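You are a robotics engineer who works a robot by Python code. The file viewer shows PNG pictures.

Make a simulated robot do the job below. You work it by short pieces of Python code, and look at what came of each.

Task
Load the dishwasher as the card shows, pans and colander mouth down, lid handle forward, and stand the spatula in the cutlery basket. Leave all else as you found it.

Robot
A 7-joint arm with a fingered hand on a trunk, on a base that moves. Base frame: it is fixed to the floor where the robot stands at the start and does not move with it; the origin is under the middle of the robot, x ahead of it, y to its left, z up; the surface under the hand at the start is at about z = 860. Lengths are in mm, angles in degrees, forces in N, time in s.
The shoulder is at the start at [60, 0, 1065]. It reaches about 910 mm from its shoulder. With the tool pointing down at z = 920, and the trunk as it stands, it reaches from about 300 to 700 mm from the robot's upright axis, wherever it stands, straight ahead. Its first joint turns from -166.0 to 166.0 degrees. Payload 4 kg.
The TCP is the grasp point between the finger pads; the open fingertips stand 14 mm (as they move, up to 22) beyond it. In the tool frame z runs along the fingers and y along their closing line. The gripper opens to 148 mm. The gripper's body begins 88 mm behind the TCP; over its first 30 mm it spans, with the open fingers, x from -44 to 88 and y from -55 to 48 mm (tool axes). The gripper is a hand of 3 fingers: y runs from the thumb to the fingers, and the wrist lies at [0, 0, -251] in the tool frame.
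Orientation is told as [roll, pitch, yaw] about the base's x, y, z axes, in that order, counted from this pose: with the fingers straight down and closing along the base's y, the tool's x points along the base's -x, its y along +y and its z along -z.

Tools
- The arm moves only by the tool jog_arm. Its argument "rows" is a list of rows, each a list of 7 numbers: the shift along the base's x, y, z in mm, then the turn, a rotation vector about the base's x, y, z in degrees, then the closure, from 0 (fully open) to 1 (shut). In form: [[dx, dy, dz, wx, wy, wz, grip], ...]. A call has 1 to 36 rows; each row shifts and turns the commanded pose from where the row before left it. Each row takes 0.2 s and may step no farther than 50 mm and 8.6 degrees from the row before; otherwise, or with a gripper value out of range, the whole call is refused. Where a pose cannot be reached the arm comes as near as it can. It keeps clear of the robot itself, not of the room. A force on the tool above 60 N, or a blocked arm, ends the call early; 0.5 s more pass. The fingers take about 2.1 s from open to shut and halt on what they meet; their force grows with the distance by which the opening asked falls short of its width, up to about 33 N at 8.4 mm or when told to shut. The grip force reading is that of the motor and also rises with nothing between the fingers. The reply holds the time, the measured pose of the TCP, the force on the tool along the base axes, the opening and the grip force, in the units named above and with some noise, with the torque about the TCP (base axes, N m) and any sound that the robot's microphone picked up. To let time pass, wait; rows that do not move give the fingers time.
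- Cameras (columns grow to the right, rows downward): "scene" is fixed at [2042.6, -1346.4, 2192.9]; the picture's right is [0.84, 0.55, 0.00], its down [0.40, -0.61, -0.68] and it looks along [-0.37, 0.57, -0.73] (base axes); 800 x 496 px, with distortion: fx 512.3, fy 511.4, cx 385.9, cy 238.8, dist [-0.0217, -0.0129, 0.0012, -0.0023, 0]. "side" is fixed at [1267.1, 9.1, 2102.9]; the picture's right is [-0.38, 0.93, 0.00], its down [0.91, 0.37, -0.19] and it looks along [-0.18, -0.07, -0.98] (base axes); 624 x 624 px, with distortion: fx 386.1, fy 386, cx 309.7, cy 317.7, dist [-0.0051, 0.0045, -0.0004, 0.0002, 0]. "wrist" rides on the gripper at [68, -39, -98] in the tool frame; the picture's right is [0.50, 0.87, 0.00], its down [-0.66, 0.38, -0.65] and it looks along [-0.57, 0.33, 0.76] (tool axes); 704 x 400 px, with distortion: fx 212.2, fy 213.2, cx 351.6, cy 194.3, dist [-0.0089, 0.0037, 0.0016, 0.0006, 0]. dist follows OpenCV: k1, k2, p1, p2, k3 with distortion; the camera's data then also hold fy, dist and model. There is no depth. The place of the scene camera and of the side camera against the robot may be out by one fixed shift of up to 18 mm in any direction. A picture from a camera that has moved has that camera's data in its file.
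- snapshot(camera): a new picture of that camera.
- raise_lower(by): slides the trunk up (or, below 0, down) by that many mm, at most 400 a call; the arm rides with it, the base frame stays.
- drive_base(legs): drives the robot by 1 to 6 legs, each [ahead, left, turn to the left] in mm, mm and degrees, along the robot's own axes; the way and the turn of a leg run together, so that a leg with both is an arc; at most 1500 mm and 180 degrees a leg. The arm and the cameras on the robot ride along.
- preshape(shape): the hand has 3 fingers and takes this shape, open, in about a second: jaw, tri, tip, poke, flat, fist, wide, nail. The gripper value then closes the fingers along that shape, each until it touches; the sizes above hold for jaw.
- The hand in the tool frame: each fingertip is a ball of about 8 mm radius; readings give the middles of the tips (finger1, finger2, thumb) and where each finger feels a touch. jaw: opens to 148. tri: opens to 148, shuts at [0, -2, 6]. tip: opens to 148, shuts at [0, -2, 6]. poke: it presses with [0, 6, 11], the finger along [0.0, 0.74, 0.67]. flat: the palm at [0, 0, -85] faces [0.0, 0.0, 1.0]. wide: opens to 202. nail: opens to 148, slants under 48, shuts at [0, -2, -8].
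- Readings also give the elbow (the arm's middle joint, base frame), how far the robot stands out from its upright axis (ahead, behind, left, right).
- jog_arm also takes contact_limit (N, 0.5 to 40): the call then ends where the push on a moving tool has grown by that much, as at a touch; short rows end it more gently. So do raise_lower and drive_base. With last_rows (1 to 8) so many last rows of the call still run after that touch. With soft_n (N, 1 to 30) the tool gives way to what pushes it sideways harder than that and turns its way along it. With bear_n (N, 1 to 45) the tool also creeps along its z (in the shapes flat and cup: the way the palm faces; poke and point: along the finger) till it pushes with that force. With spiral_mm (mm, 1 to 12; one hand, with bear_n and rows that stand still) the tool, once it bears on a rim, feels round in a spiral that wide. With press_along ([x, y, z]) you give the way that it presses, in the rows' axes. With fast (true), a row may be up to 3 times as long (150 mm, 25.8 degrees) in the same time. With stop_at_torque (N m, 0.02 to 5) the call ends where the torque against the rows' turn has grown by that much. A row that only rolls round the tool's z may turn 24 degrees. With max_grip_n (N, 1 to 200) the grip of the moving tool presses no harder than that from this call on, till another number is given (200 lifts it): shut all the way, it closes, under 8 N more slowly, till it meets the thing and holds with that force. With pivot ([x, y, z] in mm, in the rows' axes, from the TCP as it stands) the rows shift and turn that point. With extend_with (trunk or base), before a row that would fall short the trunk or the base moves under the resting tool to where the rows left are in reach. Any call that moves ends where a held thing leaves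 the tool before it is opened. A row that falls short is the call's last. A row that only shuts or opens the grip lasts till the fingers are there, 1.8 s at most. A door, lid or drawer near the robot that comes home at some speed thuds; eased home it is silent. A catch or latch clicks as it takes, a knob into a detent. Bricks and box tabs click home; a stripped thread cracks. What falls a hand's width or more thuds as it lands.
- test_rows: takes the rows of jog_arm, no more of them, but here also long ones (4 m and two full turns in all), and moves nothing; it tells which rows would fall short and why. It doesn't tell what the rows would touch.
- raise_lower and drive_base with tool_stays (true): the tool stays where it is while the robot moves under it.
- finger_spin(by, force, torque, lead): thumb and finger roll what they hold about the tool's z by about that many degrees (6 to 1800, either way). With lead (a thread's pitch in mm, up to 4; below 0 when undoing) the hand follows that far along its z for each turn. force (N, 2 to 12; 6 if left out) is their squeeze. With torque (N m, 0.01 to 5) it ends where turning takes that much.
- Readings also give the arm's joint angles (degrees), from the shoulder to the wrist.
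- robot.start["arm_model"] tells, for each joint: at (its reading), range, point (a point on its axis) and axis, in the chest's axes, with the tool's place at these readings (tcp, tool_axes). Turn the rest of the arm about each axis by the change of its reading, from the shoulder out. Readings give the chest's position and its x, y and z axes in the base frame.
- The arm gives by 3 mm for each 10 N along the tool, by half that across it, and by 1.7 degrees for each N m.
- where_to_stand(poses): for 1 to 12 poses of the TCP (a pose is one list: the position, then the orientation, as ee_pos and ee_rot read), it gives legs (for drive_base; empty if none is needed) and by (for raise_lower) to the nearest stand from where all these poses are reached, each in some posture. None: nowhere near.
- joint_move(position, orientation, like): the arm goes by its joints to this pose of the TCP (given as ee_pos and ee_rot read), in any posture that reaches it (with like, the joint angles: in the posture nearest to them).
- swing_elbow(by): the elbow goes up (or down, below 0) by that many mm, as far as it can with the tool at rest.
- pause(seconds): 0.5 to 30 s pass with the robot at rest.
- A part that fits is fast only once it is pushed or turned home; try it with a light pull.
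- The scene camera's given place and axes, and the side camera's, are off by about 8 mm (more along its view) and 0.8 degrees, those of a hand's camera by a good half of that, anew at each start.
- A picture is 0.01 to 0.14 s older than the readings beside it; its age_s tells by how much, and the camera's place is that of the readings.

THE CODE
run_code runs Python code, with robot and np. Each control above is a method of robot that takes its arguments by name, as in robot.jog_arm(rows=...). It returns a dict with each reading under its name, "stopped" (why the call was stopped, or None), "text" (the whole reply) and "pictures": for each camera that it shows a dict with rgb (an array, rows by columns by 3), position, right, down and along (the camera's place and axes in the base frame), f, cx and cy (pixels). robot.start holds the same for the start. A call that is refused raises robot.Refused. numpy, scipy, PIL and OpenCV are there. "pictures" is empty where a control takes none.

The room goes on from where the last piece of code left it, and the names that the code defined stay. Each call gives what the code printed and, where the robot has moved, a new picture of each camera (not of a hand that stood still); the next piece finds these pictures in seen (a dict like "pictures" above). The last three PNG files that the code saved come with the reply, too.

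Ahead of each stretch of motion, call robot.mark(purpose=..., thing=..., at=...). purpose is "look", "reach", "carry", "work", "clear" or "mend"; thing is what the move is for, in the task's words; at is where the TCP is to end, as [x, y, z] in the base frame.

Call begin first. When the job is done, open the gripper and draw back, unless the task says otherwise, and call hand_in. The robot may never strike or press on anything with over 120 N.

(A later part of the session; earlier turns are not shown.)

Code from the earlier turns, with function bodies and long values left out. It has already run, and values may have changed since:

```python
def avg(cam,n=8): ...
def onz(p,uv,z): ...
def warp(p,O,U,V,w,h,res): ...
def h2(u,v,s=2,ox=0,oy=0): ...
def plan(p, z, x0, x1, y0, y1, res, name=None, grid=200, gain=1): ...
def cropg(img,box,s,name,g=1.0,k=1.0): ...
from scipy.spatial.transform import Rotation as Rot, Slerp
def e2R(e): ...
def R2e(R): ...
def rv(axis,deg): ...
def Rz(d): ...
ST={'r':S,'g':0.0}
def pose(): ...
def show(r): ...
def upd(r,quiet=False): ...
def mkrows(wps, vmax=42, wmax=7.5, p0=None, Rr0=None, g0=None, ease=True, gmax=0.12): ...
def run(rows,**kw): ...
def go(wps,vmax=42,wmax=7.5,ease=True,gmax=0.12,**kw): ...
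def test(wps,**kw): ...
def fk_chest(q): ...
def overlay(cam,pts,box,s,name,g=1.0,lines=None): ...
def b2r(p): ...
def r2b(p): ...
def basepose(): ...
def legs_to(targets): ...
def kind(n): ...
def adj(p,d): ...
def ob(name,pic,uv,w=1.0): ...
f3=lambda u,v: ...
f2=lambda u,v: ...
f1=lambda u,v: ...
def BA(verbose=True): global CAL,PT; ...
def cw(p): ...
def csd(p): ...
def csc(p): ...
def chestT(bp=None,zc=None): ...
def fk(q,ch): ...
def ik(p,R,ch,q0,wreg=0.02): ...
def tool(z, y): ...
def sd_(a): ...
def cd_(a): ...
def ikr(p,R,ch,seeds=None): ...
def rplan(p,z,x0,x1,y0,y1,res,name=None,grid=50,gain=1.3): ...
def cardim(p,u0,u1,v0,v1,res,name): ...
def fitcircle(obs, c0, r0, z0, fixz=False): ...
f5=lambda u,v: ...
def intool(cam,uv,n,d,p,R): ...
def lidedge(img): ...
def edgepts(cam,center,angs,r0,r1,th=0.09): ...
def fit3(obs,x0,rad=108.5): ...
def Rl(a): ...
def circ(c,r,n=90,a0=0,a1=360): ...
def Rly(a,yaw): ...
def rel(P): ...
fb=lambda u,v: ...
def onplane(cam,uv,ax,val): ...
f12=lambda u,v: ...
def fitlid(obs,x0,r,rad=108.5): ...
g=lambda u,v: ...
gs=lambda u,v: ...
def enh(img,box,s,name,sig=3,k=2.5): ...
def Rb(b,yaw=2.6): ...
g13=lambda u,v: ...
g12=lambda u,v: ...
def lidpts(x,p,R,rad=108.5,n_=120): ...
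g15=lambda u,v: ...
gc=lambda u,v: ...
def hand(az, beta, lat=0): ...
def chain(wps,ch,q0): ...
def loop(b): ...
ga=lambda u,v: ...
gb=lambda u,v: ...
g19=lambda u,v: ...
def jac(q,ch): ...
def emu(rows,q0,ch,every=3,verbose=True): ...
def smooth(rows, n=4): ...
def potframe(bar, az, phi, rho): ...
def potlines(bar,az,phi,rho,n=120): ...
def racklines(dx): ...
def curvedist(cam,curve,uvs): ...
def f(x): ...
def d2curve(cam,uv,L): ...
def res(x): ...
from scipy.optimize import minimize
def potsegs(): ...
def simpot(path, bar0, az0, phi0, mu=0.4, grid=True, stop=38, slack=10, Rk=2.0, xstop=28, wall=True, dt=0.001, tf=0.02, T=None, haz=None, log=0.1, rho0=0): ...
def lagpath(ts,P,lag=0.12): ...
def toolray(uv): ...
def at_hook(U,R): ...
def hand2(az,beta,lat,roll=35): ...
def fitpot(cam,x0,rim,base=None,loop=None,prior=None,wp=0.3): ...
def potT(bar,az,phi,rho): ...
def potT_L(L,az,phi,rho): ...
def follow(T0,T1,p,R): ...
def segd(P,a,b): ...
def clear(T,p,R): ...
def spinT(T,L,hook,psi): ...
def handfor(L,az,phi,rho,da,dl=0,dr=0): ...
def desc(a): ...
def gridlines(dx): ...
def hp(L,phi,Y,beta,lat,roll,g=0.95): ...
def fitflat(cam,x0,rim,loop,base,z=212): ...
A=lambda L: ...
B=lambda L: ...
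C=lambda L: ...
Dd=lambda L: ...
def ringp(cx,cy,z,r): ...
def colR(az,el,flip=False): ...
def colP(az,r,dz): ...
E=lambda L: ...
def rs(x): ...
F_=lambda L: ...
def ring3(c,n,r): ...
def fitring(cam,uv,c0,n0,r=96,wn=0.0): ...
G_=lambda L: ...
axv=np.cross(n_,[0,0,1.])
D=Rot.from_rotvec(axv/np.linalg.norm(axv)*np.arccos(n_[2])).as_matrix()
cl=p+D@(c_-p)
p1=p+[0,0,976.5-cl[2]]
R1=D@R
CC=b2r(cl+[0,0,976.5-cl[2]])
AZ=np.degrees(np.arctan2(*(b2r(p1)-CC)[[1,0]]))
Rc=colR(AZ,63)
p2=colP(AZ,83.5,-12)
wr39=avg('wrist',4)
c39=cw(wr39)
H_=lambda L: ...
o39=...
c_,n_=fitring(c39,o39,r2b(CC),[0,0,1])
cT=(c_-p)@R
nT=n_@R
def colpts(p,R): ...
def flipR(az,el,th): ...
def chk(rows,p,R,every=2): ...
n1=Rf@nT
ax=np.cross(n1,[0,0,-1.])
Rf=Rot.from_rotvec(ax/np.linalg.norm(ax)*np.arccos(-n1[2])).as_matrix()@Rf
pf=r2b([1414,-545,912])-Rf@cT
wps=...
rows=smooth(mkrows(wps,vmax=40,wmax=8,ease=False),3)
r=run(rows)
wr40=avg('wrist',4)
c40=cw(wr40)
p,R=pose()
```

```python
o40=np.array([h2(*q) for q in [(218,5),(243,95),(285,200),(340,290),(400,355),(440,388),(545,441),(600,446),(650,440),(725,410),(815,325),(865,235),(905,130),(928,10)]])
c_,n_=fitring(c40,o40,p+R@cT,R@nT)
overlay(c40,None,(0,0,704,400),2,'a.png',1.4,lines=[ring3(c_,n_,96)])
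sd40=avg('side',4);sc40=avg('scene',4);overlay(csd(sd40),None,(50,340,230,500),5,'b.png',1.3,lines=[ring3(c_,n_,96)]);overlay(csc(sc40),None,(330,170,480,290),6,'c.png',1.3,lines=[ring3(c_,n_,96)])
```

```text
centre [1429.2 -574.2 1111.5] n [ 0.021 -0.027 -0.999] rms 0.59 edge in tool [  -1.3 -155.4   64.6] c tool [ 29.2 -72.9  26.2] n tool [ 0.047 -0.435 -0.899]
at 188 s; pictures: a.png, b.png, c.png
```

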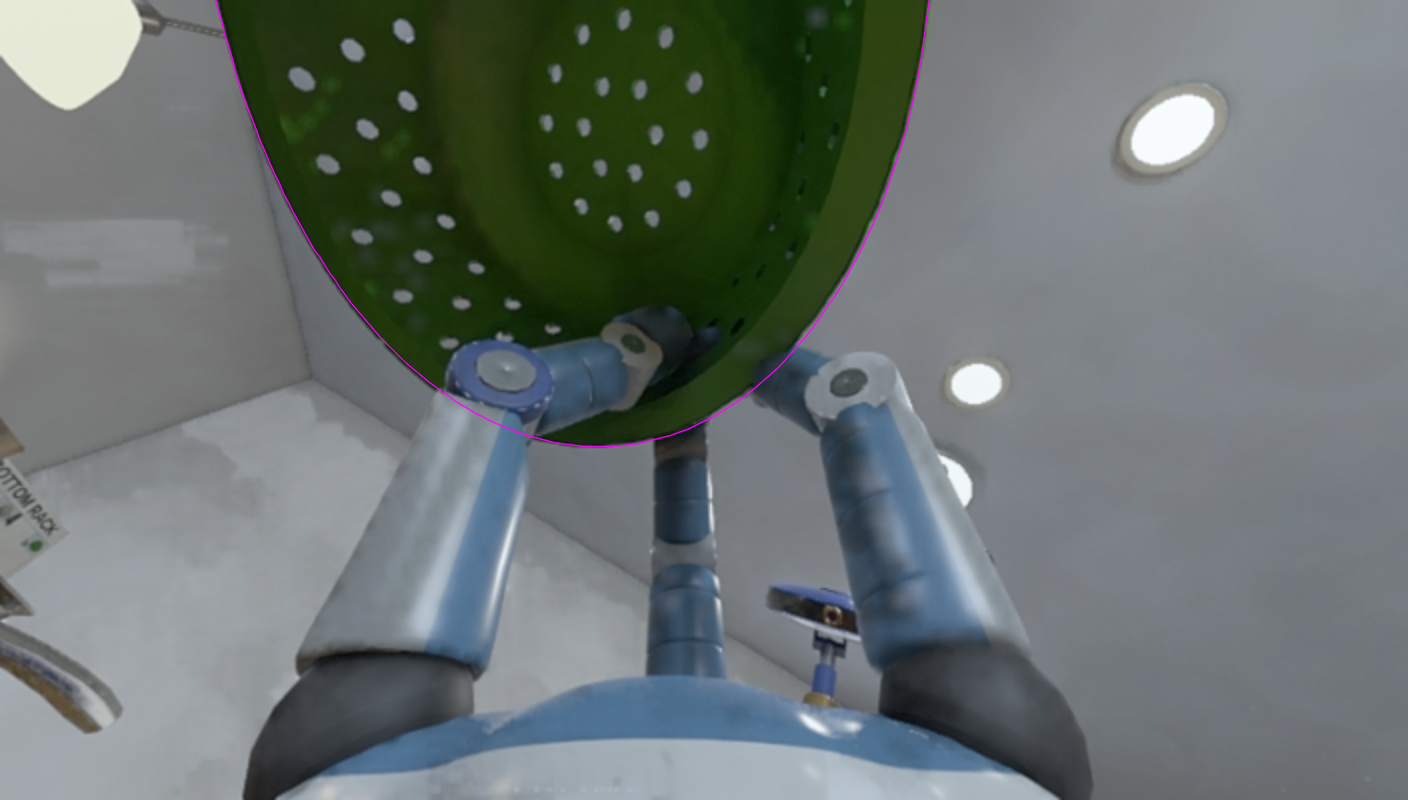

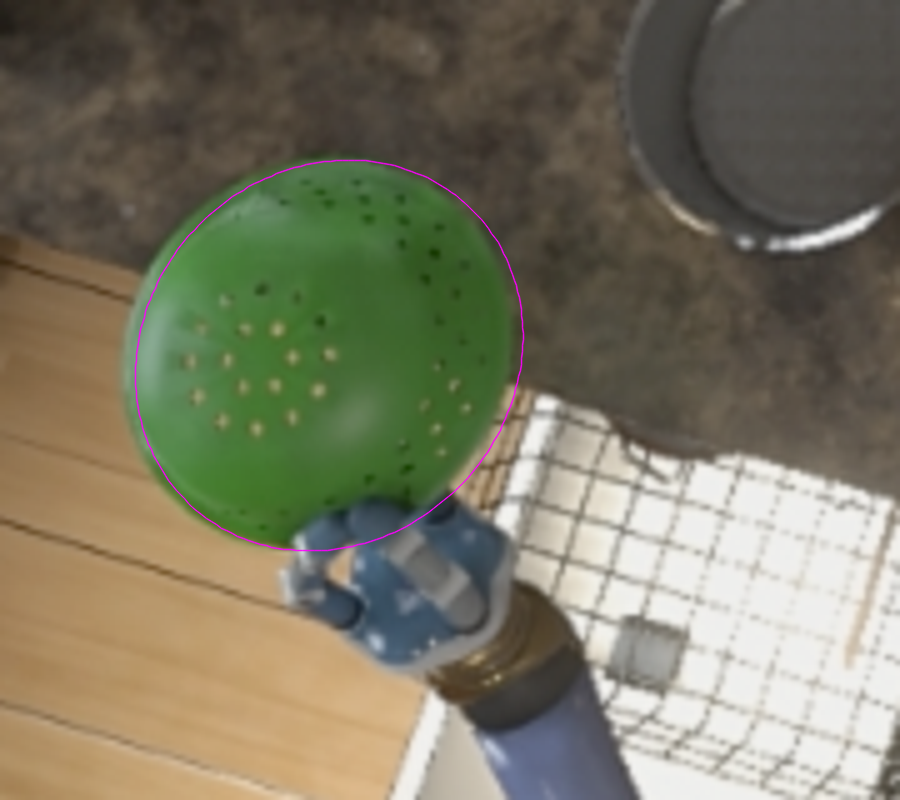

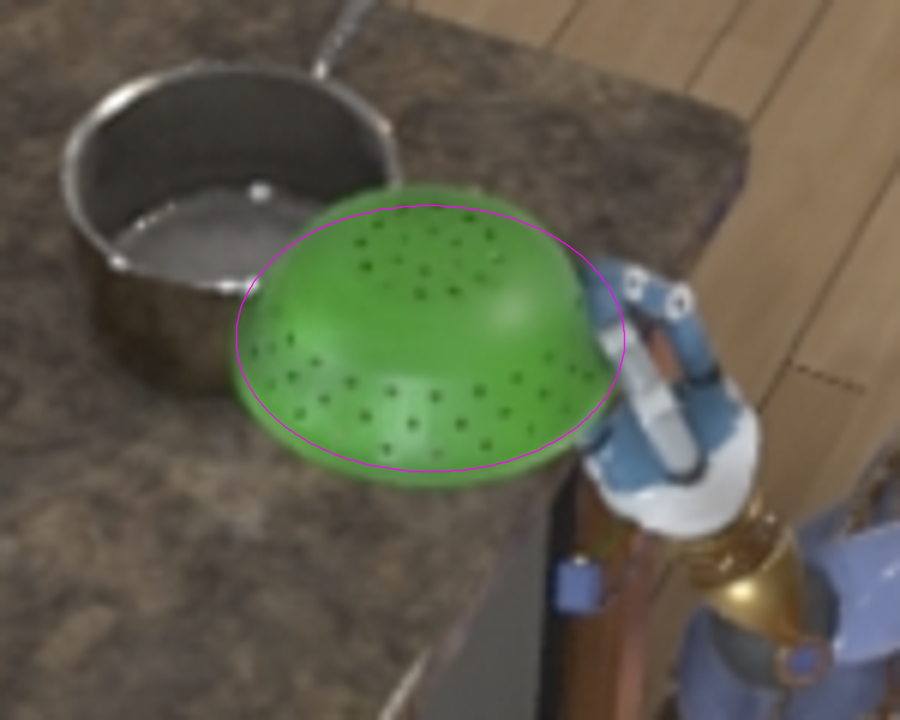

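```python
cT=(c_-p)@R;nT=n_@R
robot.mark(purpose='carry',thing='colander',at=r2b([1499,-530,921]).tolist())
r=upd(robot.raise_lower(by=-145),True);p,R=pose()
Rf=Rz(-20)@R;n1=Rf@nT;ax=np.cross(n1,[0,0,-1.]);Rf=Rot.from_rotvec(ax/np.linalg.norm(ax)*np.arccos(-n1[2])).as_matrix()@Rf
pf=r2b([1419,-550,911.5])-Rf@cT;print(b2r(pf),'thumb knuckle',b2r(pf+Rf@[0,-50,-38]))
rows=mkrows([(pf+[0,0,16],Rf,1)],vmax=14,wmax=5);print(robot.test_rows(rows=rows)['text']);q=emu(rows,ST['r']['joint angles'],chestT(),3)
r=run(rows)
wr41=avg('wrist',4);c41=cw(wr41);p,R=pose()
overlay(c41,None,(0,0,704,400),2,'a.png',1.6,lines=[ring3(p+R@cT,R@nT,96),r2b([[1456,Y,912] for Y in np.arange(-800,-127,10.)]),r2b([[1456,Y,880] for Y in np.arange(-800,-127,10.)])])
```

```text
[1498.36735011 -528.50956048  920.96399291] thumb knuckle [1470.26956889 -523.24720902  865.04599627]
every row is in reach
fingertips at the last pose, as now bent (base frame): [[1548.0, -370.0, 940.0], [1543.0, -360.0, 942.0], [1535.0, -369.0, 938.0]]
0 [1497. -526.  973.] q [-38. 115. -89.  80. -51.  73. 144.] elb [1800. -241.  796.] d 554.0 err 0.0
3 [1497. -528.  949.] q [-34. 114. -86.  70. -49.  82. 130.] elb [1782. -254.  800.] d 581.0 err 0.0
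5 [1498. -528.  938.] q [-32. 114. -86.  65. -49.  87. 123.] elb [1770. -260.  801.] d 595.0 err 0.0
t 192.4 stop: None pos [1546.3, -368.7, 937.5] rot [154.5, -2.6, 90.4] F [-0.1, 0.6, -1.6] M [0.02, -0.07, 0.01] open 5.8 gf 19.6
  q [-30.3, 107.0, -74.7, 65.4, -60.6, 93.2, 127.6] elbow [1788.5, -88.1, 832.8] base [1626.0, 251.5, -84.5] trunk [-375.0, 215.0]
   {'touch': [[23.5, 7.8, -19.5], [-5.8, -1.1, 3.2], [-0.9, -5.1, 5.7]], "joints allow a turn about the tool's z of": [50.0, -300.0], 'stops so far': 1}
at 192 s; pictures: scene, wrist, side, a.png
```

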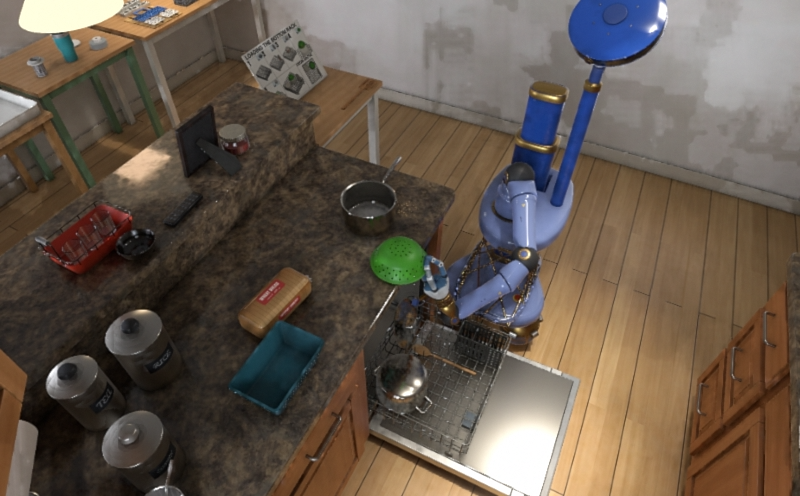

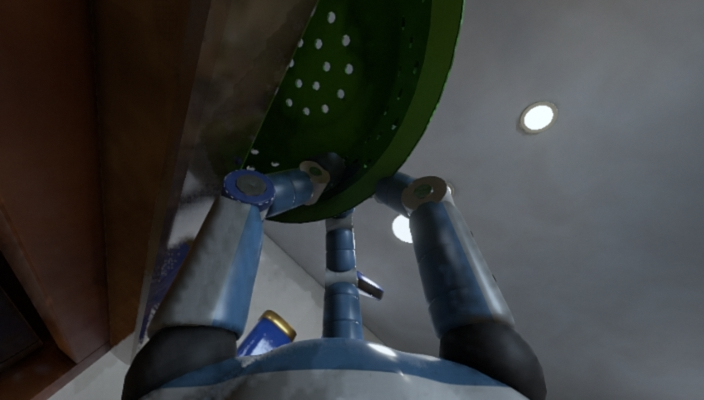

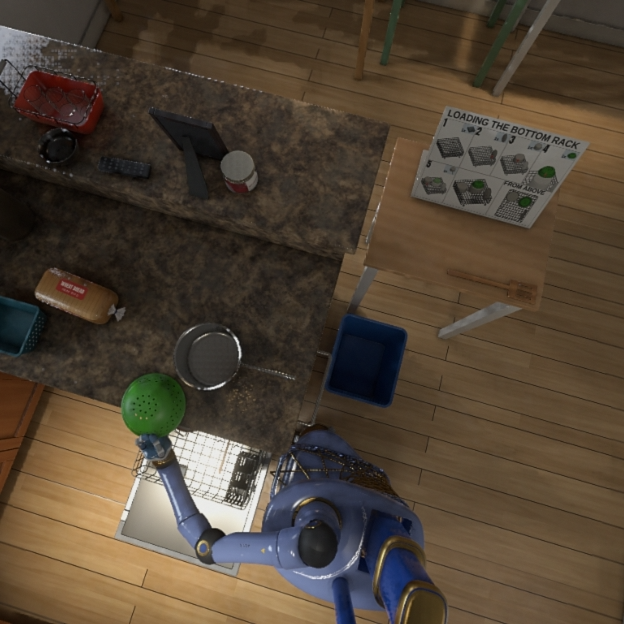

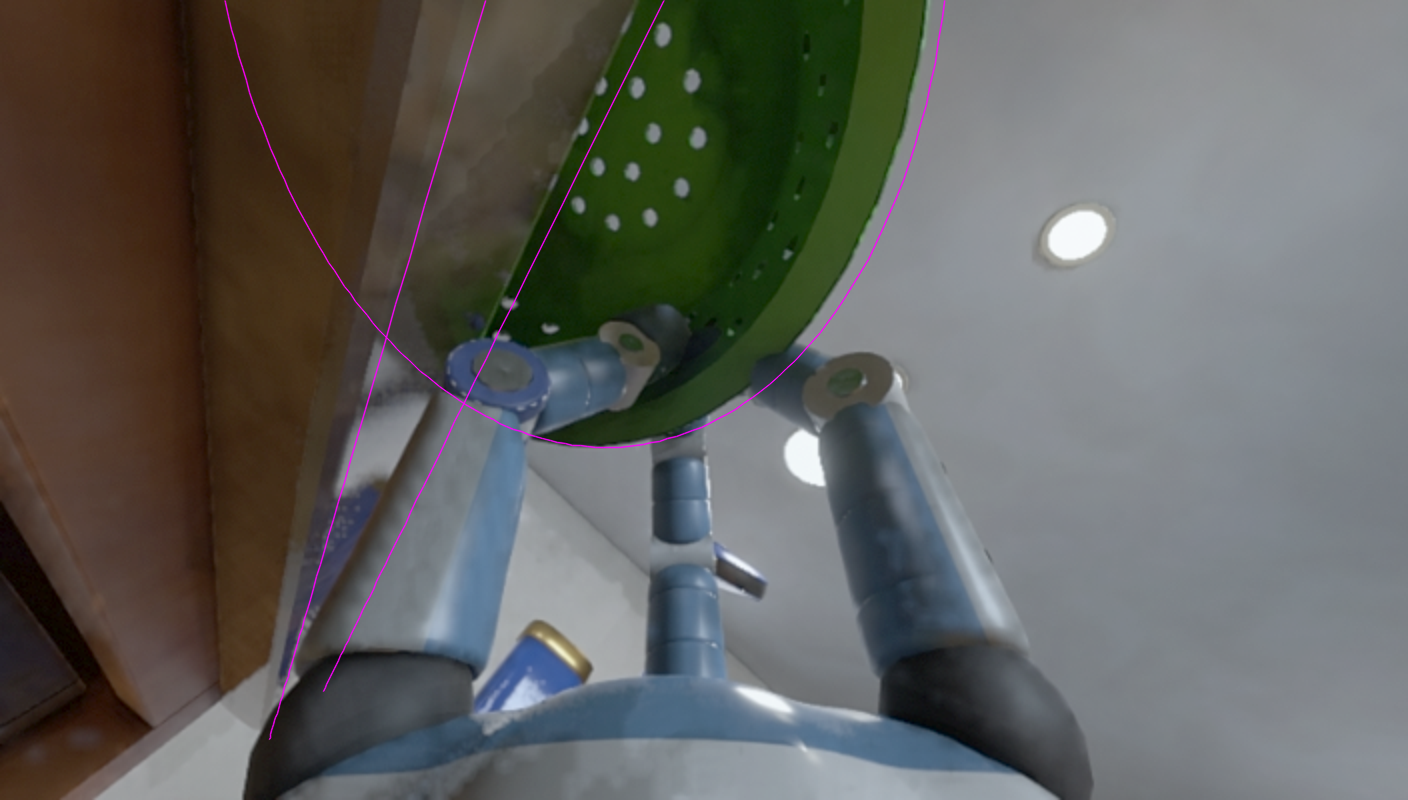

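```python
print(onplane(c41,h2(634,5),2,912),onplane(c41,h2(485,335),2,912))
r=go([(pf+r2b([-6,0,-1.5]),Rf,1)],vmax=5,ease=False,contact_limit=3);p,R=pose();print(b2r(p))
robot.mark(purpose='clear',thing='colander',at=(p-45*R[:,2]).tolist())
r=run([[0,0,0,0,0,0,0.8]]+mkrows([(p-20*R[:,2]+r2b([2,0,0]),R,0.8),(p-48*R[:,2]+r2b([14,0,0]),R,0.8)],vmax=14,g0=0.8))
wr42=avg('wrist',4);c42=cw(wr42);sd42=avg('side',6);sc42=avg('scene',6)
Lr=[ringp(1412,-550,912,96)]
overlay(c42,None,(0,0,704,400),2,'a.png',1.6,lines=Lr);overlay(csd(sd42),None,(90,320,250,470),6,'b.png',1.3,lines=Lr);overlay(csc(sc42),None,(330,190,480,310),6,'c.png',1.3,lines=Lr)
```

```text
[1452. -585.  912.] [1453. -506.  912.]
t 193.7 stop: stopped in row 4: the force on the tool changed by as much as was asked; the commanded pose now lies on the row's line, as far along as the tool got pos [1543.0, -368.2, 929.2] rot [154.5, -2.7, 90.5] F [0.2, 1.0, 0.1] M [0.07, -0.05, -0.01] open 5.8 gf 20.3
  q [-29.7, 107.8, -74.5, 64.3, -60.3, 93.8, 127.6] elbow [1785.5, -85.0, 825.9] base [1626.0, 251.5, -84.5] trunk [-374.0, 216.0]
   {'touch': [[24.2, 8.6, -21.4], [-6.0, -3.0, 3.3], [-1.7, -4.6, 4.6]], "joints allow a turn about the tool's z of": [50.0, -300.0], 'stops so far': 1, 'stopped in row 4': "the force on the tool changed by as much as was asked; the commanded pose now lies on the row's line, as far along as the tool got"}
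time_s: 193.7
ee_pos: [1543.0, -368.2, 929.2]
ee_rot: [154.5, -2.7, 90.5]
wrist_force: [0.2, 1.0, 0.1]
moment: [0.07, -0.05, -0.01]
opening: 5.8
grip_force: 20.3
shape: jaw
fingertips: [[0.6, 4.2, 0.8], [-8.7, -1.0, 3.8], [-0.5, -9.3, 5.4]]
touch: [[24.2, 8.6, -21.4], [-6.0, -3.0, 3.3], [-1.7, -4.6, 4.6]]
joint angles: [-29.7, 107.8, -74.5, 64.3, -60.3, 93.8, 127.6]
elbow: [1785.5, -85.0, 825.9]
joints allow a turn about the tool's z of: [50.0, -300.0]
trunk travel left (down, up): [-374.0, 216.0]
robot x, y, heading: [1626.0, 251.5, -84.5]
stands out: [700.0, 328.0, 312.0, 306.0]
chest position: [1624.7, 252.1, 939.3]
chest axes: [[0.0973, -0.9953, -0.0001], [0.9953, 0.0973, -0.0001], [0.0001, -0.0001, 1.0]]
stops so far: 1
stopped in row 4: the force on the tool changed by as much as was asked; the commanded pose now lies on the row's line, as far along as the tool got
[1496.05990438 -527.4703807   929.2       ]
t 196.4 stop: None pos [1576.2, -364.0, 886.0] rot [153.7, -2.7, 90.6] F [0.1, -0.2, 0.7] M [-0.01, 0.0, -0.01] open 29.5 gf 0.1
  q [-30.3, 111.2, -72.3, 57.0, -58.1, 99.9, 123.5] elbow [1783.7, -80.7, 808.3] base [1626.0, 251.5, -84.5] trunk [-374.0, 216.0]
   {"joints allow a turn about the tool's z of": [50.0, -300.0], 'stops so far': 1}
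at 196 s; pictures: scene, wrist, side, a.png, b.png, c.png
```

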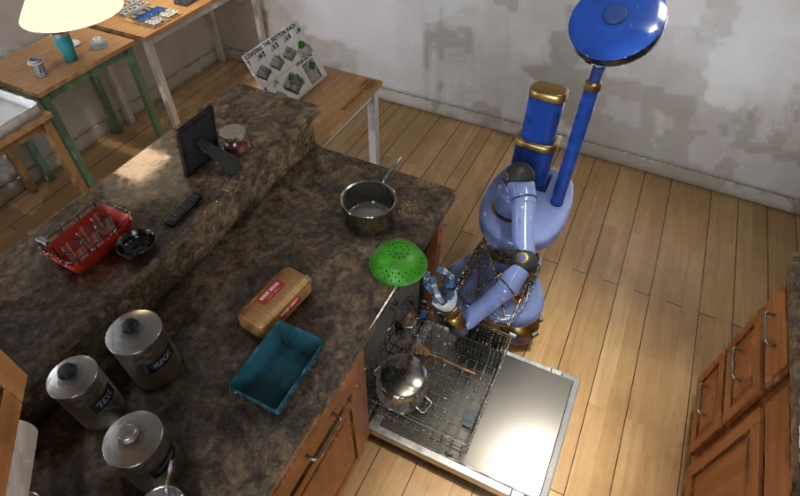

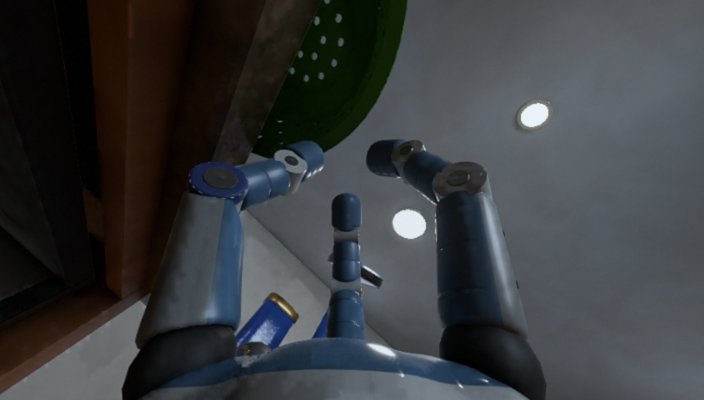

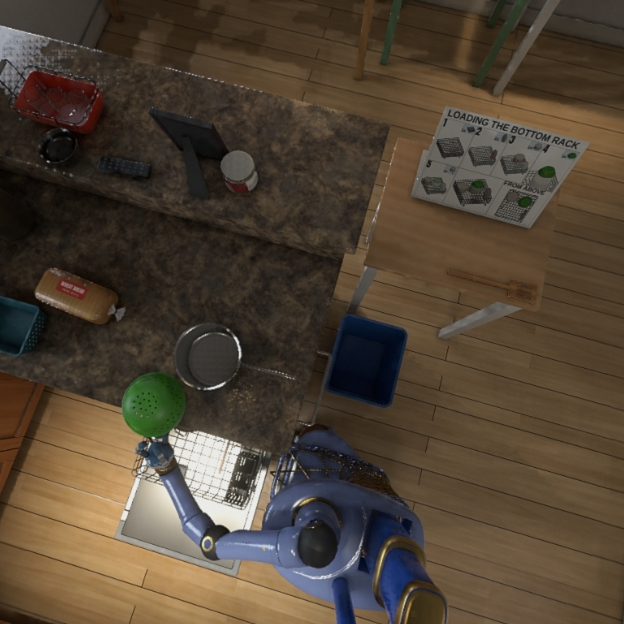

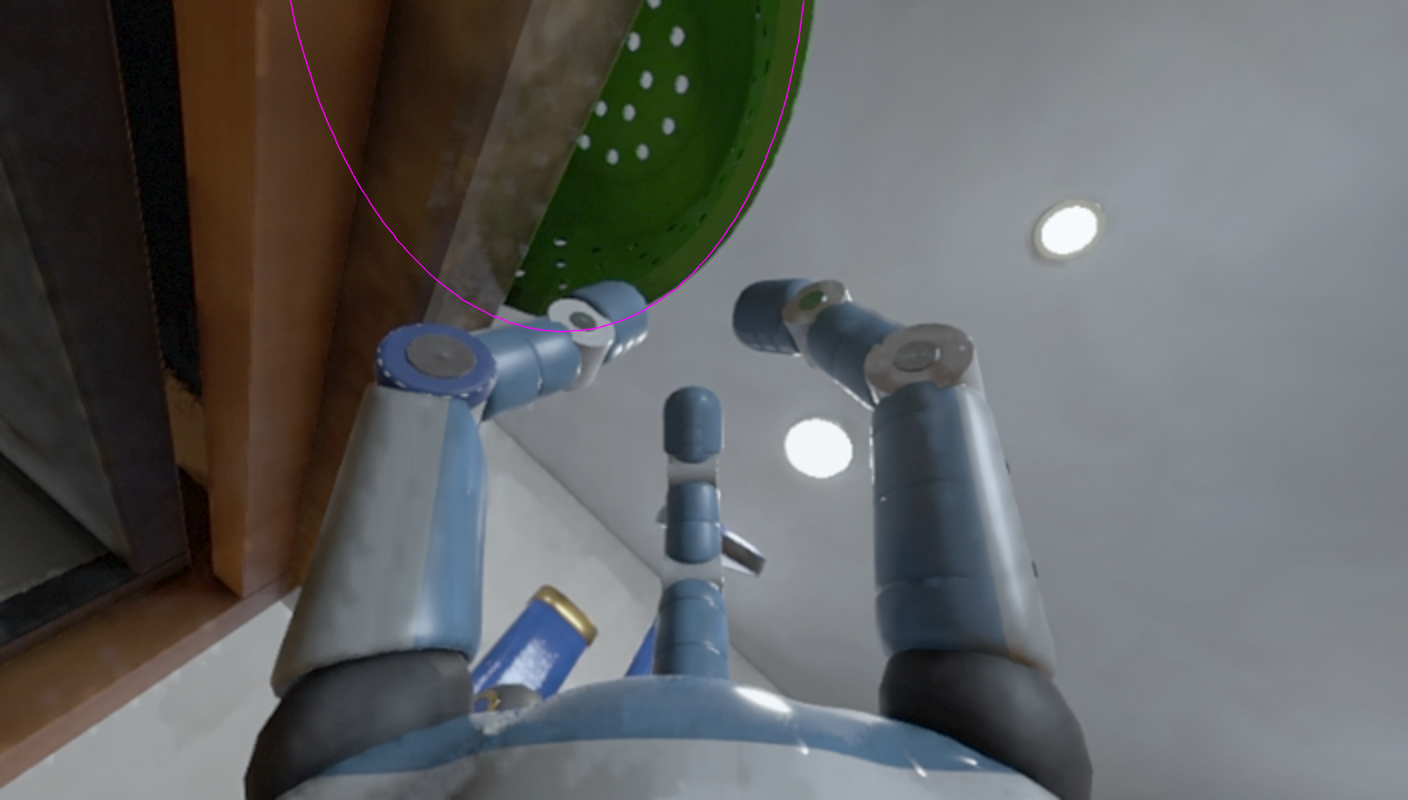

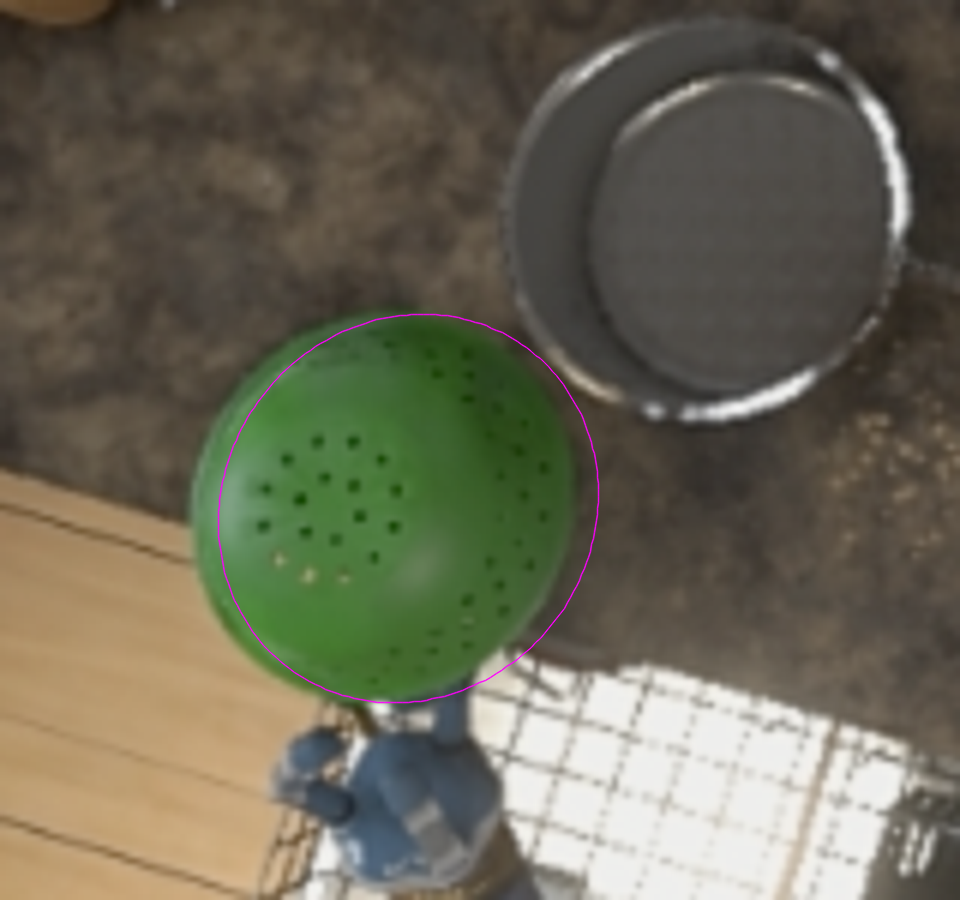

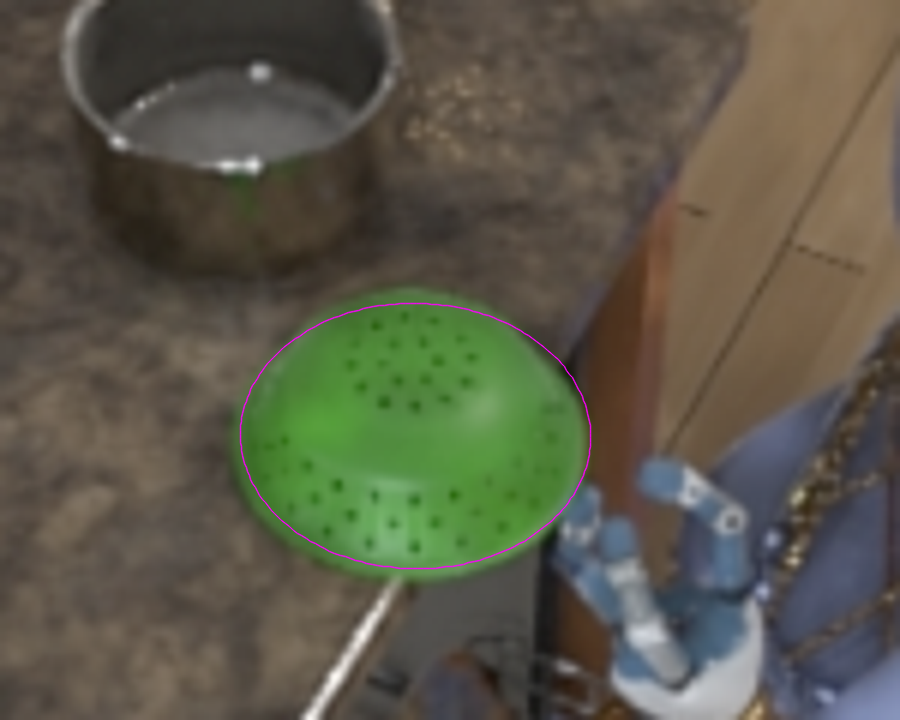

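```python
def domeR(thaz=-25,tilt=6.5,taz=75):
    y=-np.array([cd_(thaz),sd_(thaz),0]);R0=tool([0,0,-1.],y)
    return Rot.from_rotvec(np.radians(tilt)*r2b([-sd_(taz),cd_(taz),0])).as_matrix()@R0
Rd=domeR();print(b2r(-Rd[:,2]))
p,R=pose();CC=np.array([1415,-560,912.])
wps=[(r2b([1590,-535,915]),flipR(0,-35,180),0.6),(r2b([1590,-545,1010]),flipR(5,10,185),0.3),(r2b([1520,-555,1060]),flipR(10,55,195),0.05),(r2b([1416,-559,1025]),Rd,0)]
for w_ in wps: print(np.degrees(Rot.from_matrix(w_[1]@R.T).magnitude()).round(),np.degrees(Rot.from_matrix(w_[1]@Rd.T).magnitude()).round())
rows=smooth(mkrows(wps,vmax=42,wmax=8,ease=False),3);print(len(rows),robot.test_rows(rows=rows[:36])['text']);q=emu(rows,ST['r']['joint angles'],chestT(),3)
```

```text
[0.02929915 0.10934591 0.99357186]
29.0 126.0
75.0 83.0
120.0 39.0
155.0 0.0
22 would fall short: row 19, 20, 21 (row 19: the arm is stretched; short by 11.0 mm and 4.0 degrees; the last pose is in reach with the trunk moved by 50.0 mm; with extend_with the robot looks for a place from which the rows are in reach)
fingertips at the last pose, as now bent (base frame): [[1450.0, -425.0, 1022.0], [1463.0, -388.0, 1018.0], [1489.0, -417.0, 1020.0]]
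0 [1537. -529.  888.] q [-32. 110. -71.  58. -57.  99. 123.] elb [1777. -263.  814.] d 613.0 err 0.0
3 [1583. -535.  909.] q [-43.  97. -65.  62. -50.  93. 121.] elb [1840. -248.  884.] d 604.0 err 0.0
6 [1590. -539.  952.] q [-48.  79. -61.  68. -44.  83. 117.] elb [1867. -227.  989.] d 587.0 err 0.0
9 [1589. -545. 1004.] q [-48.  60. -57.  68. -37.  78. 107.] elb [1843. -206. 1091.] d 589.0 err 0.0
12 [1568. -551. 1040.] q [-38.  47. -51.  58. -25.  81.  95.] elb [1780. -204. 1151.] d 612.0 err 0.0
15 [1521. -556. 1058.] q [-19.  43. -42.  43.  -7.  89.  84.] elb [1698. -223. 1168.] d 641.0 err 0.0
18 [1463. -555. 1044.] q [  9.  55. -31.   8.  14. 109.  87.] elb [1575. -267. 1105.] d 663.0 err 4.4
21 [1420. -543. 1013.] q [ 18.  55. -31.  14.  28. 107.  89.] elb [1533. -253. 1106.] d 664.0 err 21.1
at 196 s; pictures: scene, wrist, side
```

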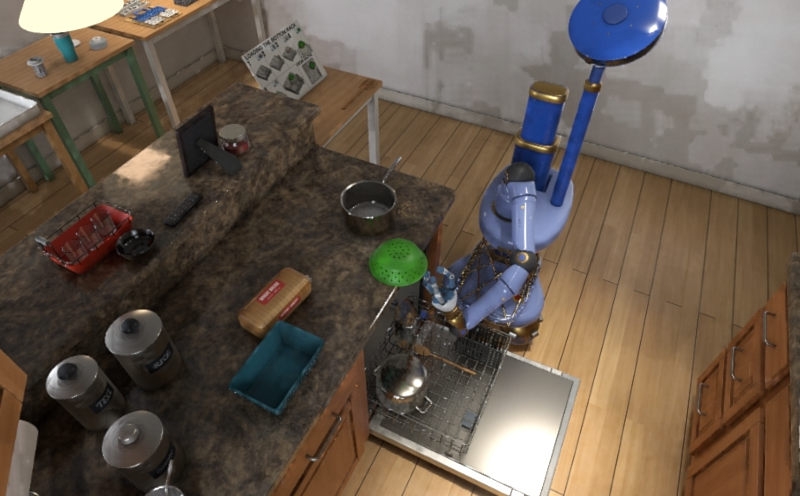

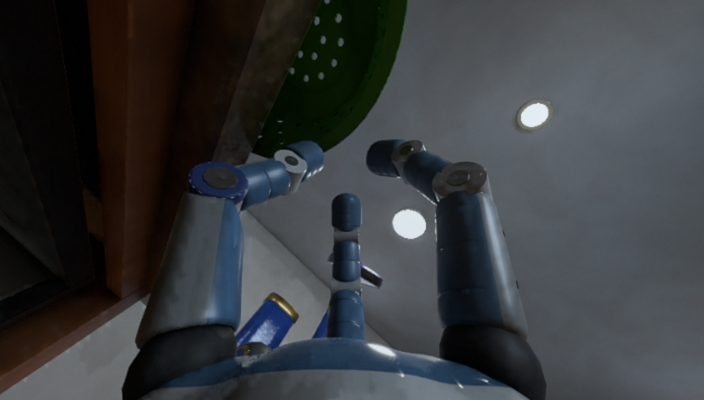

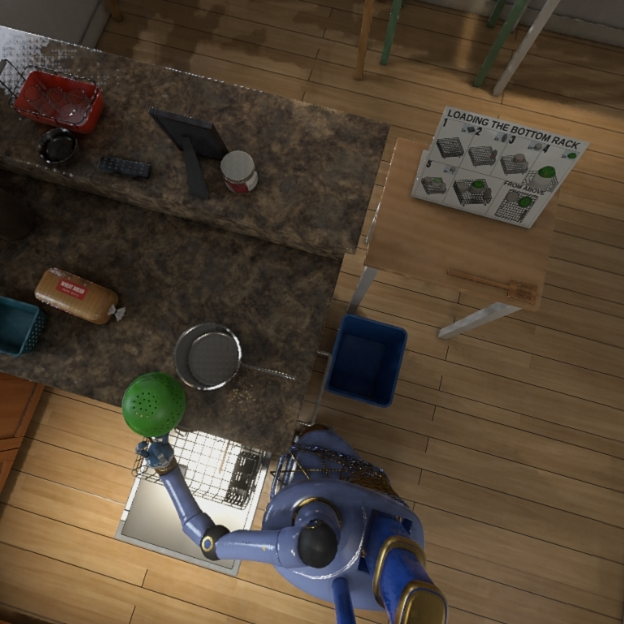

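```python
robot.mark(purpose='reach',thing='colander',at=r2b([1415,-560,934]).tolist())
r=run(smooth(mkrows([(r2b([1592,-535,893]),flipR(0,-35,180),0.6)],vmax=30,wmax=8,ease=False),2))
r=upd(robot.raise_lower(by=130),True)
wps=[(r2b([1580,-545,1055]),flipR(5,10,185),0.3),(r2b([1515,-555,1065]),flipR(10,55,195),0.05),(r2b([1416,-559,1012]),Rd,0)]
rows=smooth(mkrows(wps,vmax=42,wmax=8,ease=False),3);t_=robot.test_rows(rows=rows[:36])['text'];print(len(rows),t_)
if 'every row' in t_:
    r=run(rows);r=upd(robot.preshape(shape='wide'));print(r['fingertips'])
wr43=avg('wrist',4);c43=cw(wr43)
overlay(c43,None,(0,0,704,400),2,'a.png',1.4,lines=[ringp(*CC,96)])
```

```text
t 197.8 stop: None pos [1641.0, -366.9, 893.4] rot [125.1, -0.4, 96.3] F [-0.1, 0.1, 0.2] M [0.0, 0.02, 0.01] open 59.2 gf 0.1
  q [-43.6, 95.7, -62.6, 60.6, -47.5, 92.4, 120.9] elbow [1861.9, -50.8, 888.6] base [1626.0, 251.5, -84.5] trunk [-374.0, 216.0]
   {"joints allow a turn about the tool's z of": [70.0, -300.0], 'stops so far': 1}
19 every row is in reach
fingertips at the last pose, as now bent (base frame): [[1437.0, -432.0, 1011.0], [1458.0, -371.0, 1004.0], [1502.0, -420.0, 1008.0]]
t 204.1 stop: None pos [1465.3, -406.2, 1013.0] rot [-1.1, 5.9, 70.9] F [-0.8, -0.2, 0.8] M [-0.01, 0.02, 0.02] open 147.4 gf 0.0
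  q [10.1, 48.7, -25.7, 51.7, 20.8, 77.3, 84.2] elbow [1593.3, -77.1, 1265.2] base [1626.0, 251.5, -84.5] trunk [-504.0, 86.0]
   {"joints allow a turn about the tool's z of": [100.0, -280.0], 'stops so far': 1}
t 205.0 stop: None pos [1465.0, -406.1, 1013.3] rot [-1.0, 5.9, 70.9] F [-0.4, -0.7, -0.4] M [0.01, 0.0, 0.01] open 200.7 gf 0.0
  q [10.1, 48.6, -25.8, 51.8, 20.7, 77.2, 84.2] elbow [1593.3, -77.1, 1265.2] base [1626.0, 251.5, -84.5] trunk [-504.0, 86.0]
   {'stops so far': 1}
[[94.1, 54.0, -11.2], [-93.3, 54.8, -10.5], [-0.2, -108.4, -14.0]]
at 205 s; pictures: scene, wrist, side, a.png
```

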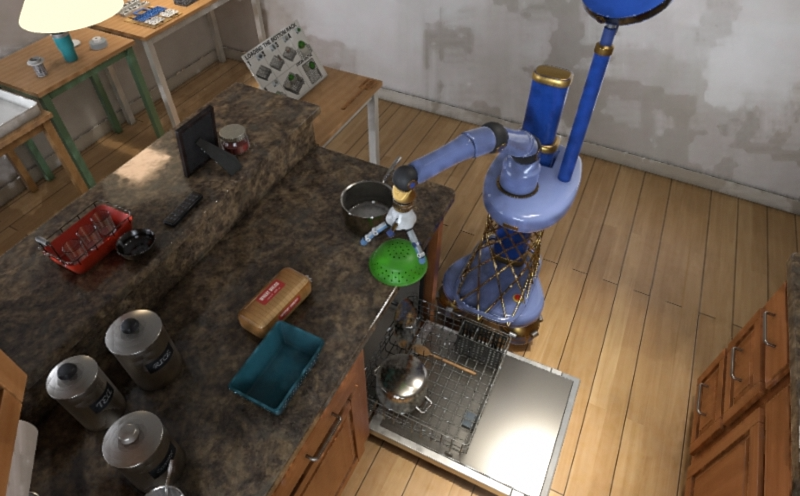

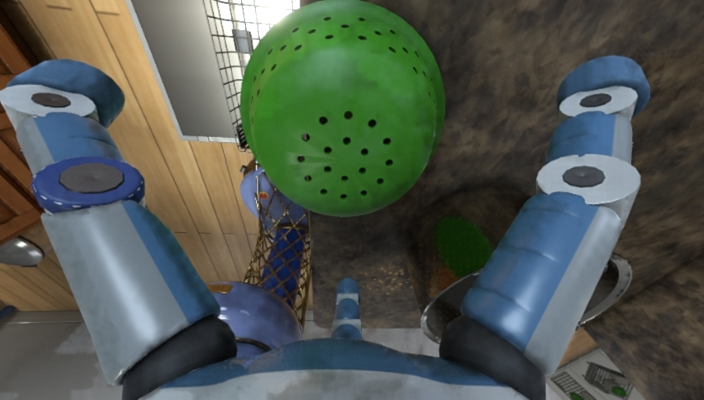

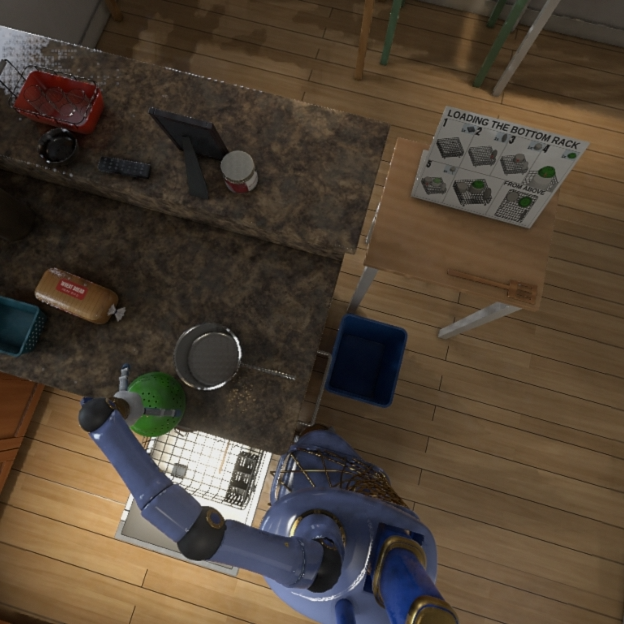

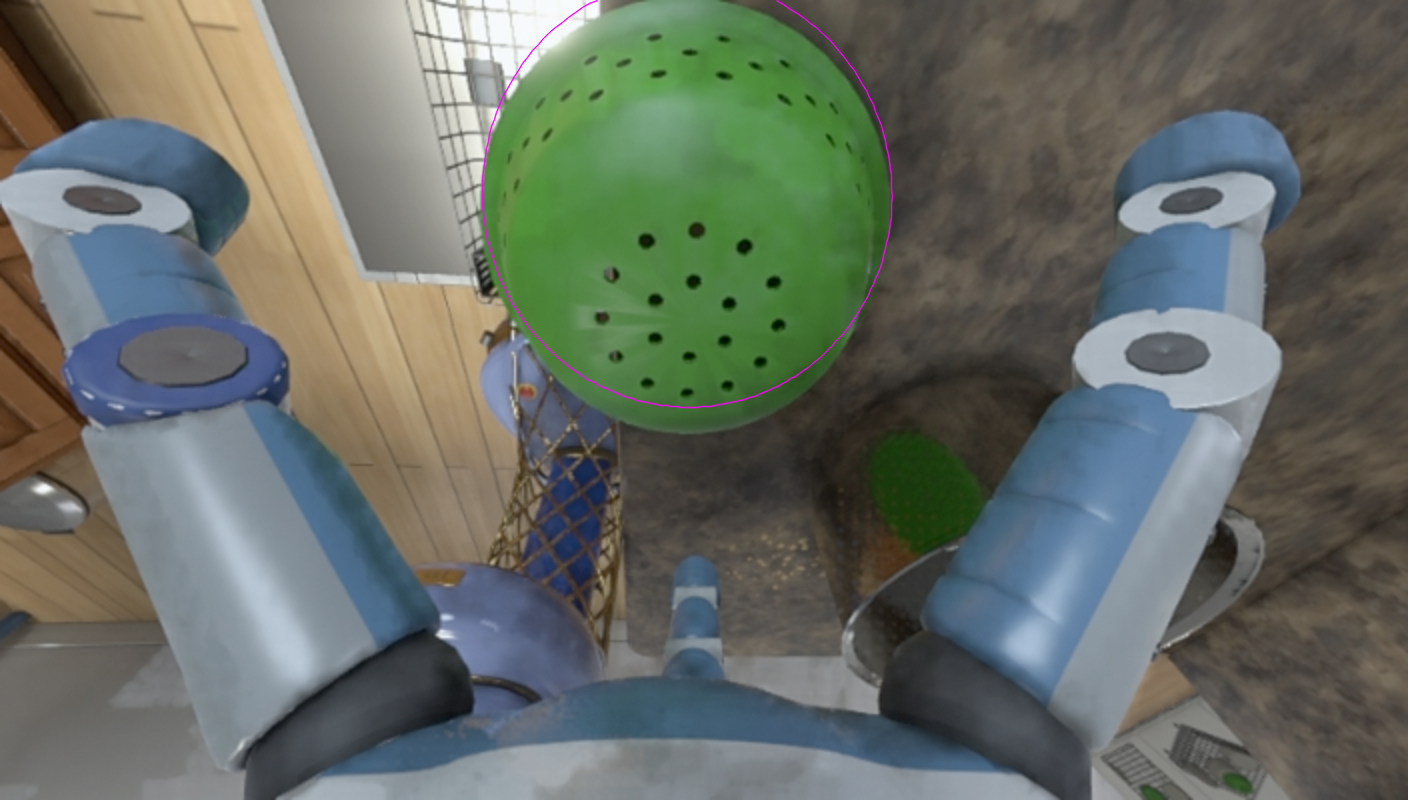

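```python
o43=np.array([h2(*q) for q in [(485,185),(505,103),(560,43),(625,8),(750,5),(815,42),(868,108),(889,195),(880,262),(493,250)]])
f=lambda x:np.sum(d2curve(c43,o43,ringp(x[0],x[1],912+x[2],96))**2)+0.05*x[2]**2
o=minimize(f,[1415,-556,0],method='Nelder-Mead',options=dict(initial_simplex=np.array([1415,-556,0])+np.r_[np.zeros((1,3)),3*np.eye(3)]));print(o.x,o.fun,b2r(onz(c43,h2(692,320),977)))
CC=np.r_[o.x[:2],912];pg=r2b(CC+[1,1,23])
rows=mkrows([(pg,Rd,0.04)],vmax=22,g0=0)
rows+=[[0,0,0,0,0,0,0.14],[0,0,0,0,0,0,0.3]]+[[0,0,0,0,0,0,0.3]]*3
r=run(rows,max_grip_n=9);print(r['fingertips'],b2r(r['ee_pos']));p,R=pose();print(b2r(p+np.array(r['fingertips'])@R.T).round())
wr44=avg('wrist',4);c44=cw(wr44)
overlay(c44,None,(0,0,704,400),2,'a.png',1.4,lines=[ringp(*CC,96)])
```

```text
[1414.43457287 -555.61889959   -0.27171753] 10.857844802874784 [1414.81610126 -553.51874048  977.        ]
t 209.1 stop: None pos [1467.0, -405.2, 935.0] rot [-0.8, 6.4, 70.9] F [-0.8, -0.8, 3.4] M [0.11, 0.07, -0.01] open 163.1 gf 5.2
  q [8.6, 50.5, -24.7, 62.5, 21.7, 64.6, 82.2] elbow [1603.1, -86.3, 1256.9] base [1626.0, 251.5, -84.5] trunk [-504.0, 86.0]
   {'mean force': [-0.74, 0.03, 2.24], 'touch': [[69.7, 38.9, 5.7], [-74.3, 42.5, 4.2], [1.3, -81.3, 5.1]], "joints allow a turn about the tool's z of": [100.0, -280.0], 'stops so far': 1}
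[[74.9, 41.8, 3.0], [-77.7, 44.3, 1.1], [-0.2, -87.9, 1.7]] [1416.60868719 -556.32352762  935.        ]
[[1347. -606.  940.]
 [1409. -468.  925.]
 [1496. -593.  935.]]
at 209 s; pictures: scene, wrist, side, a.png
```

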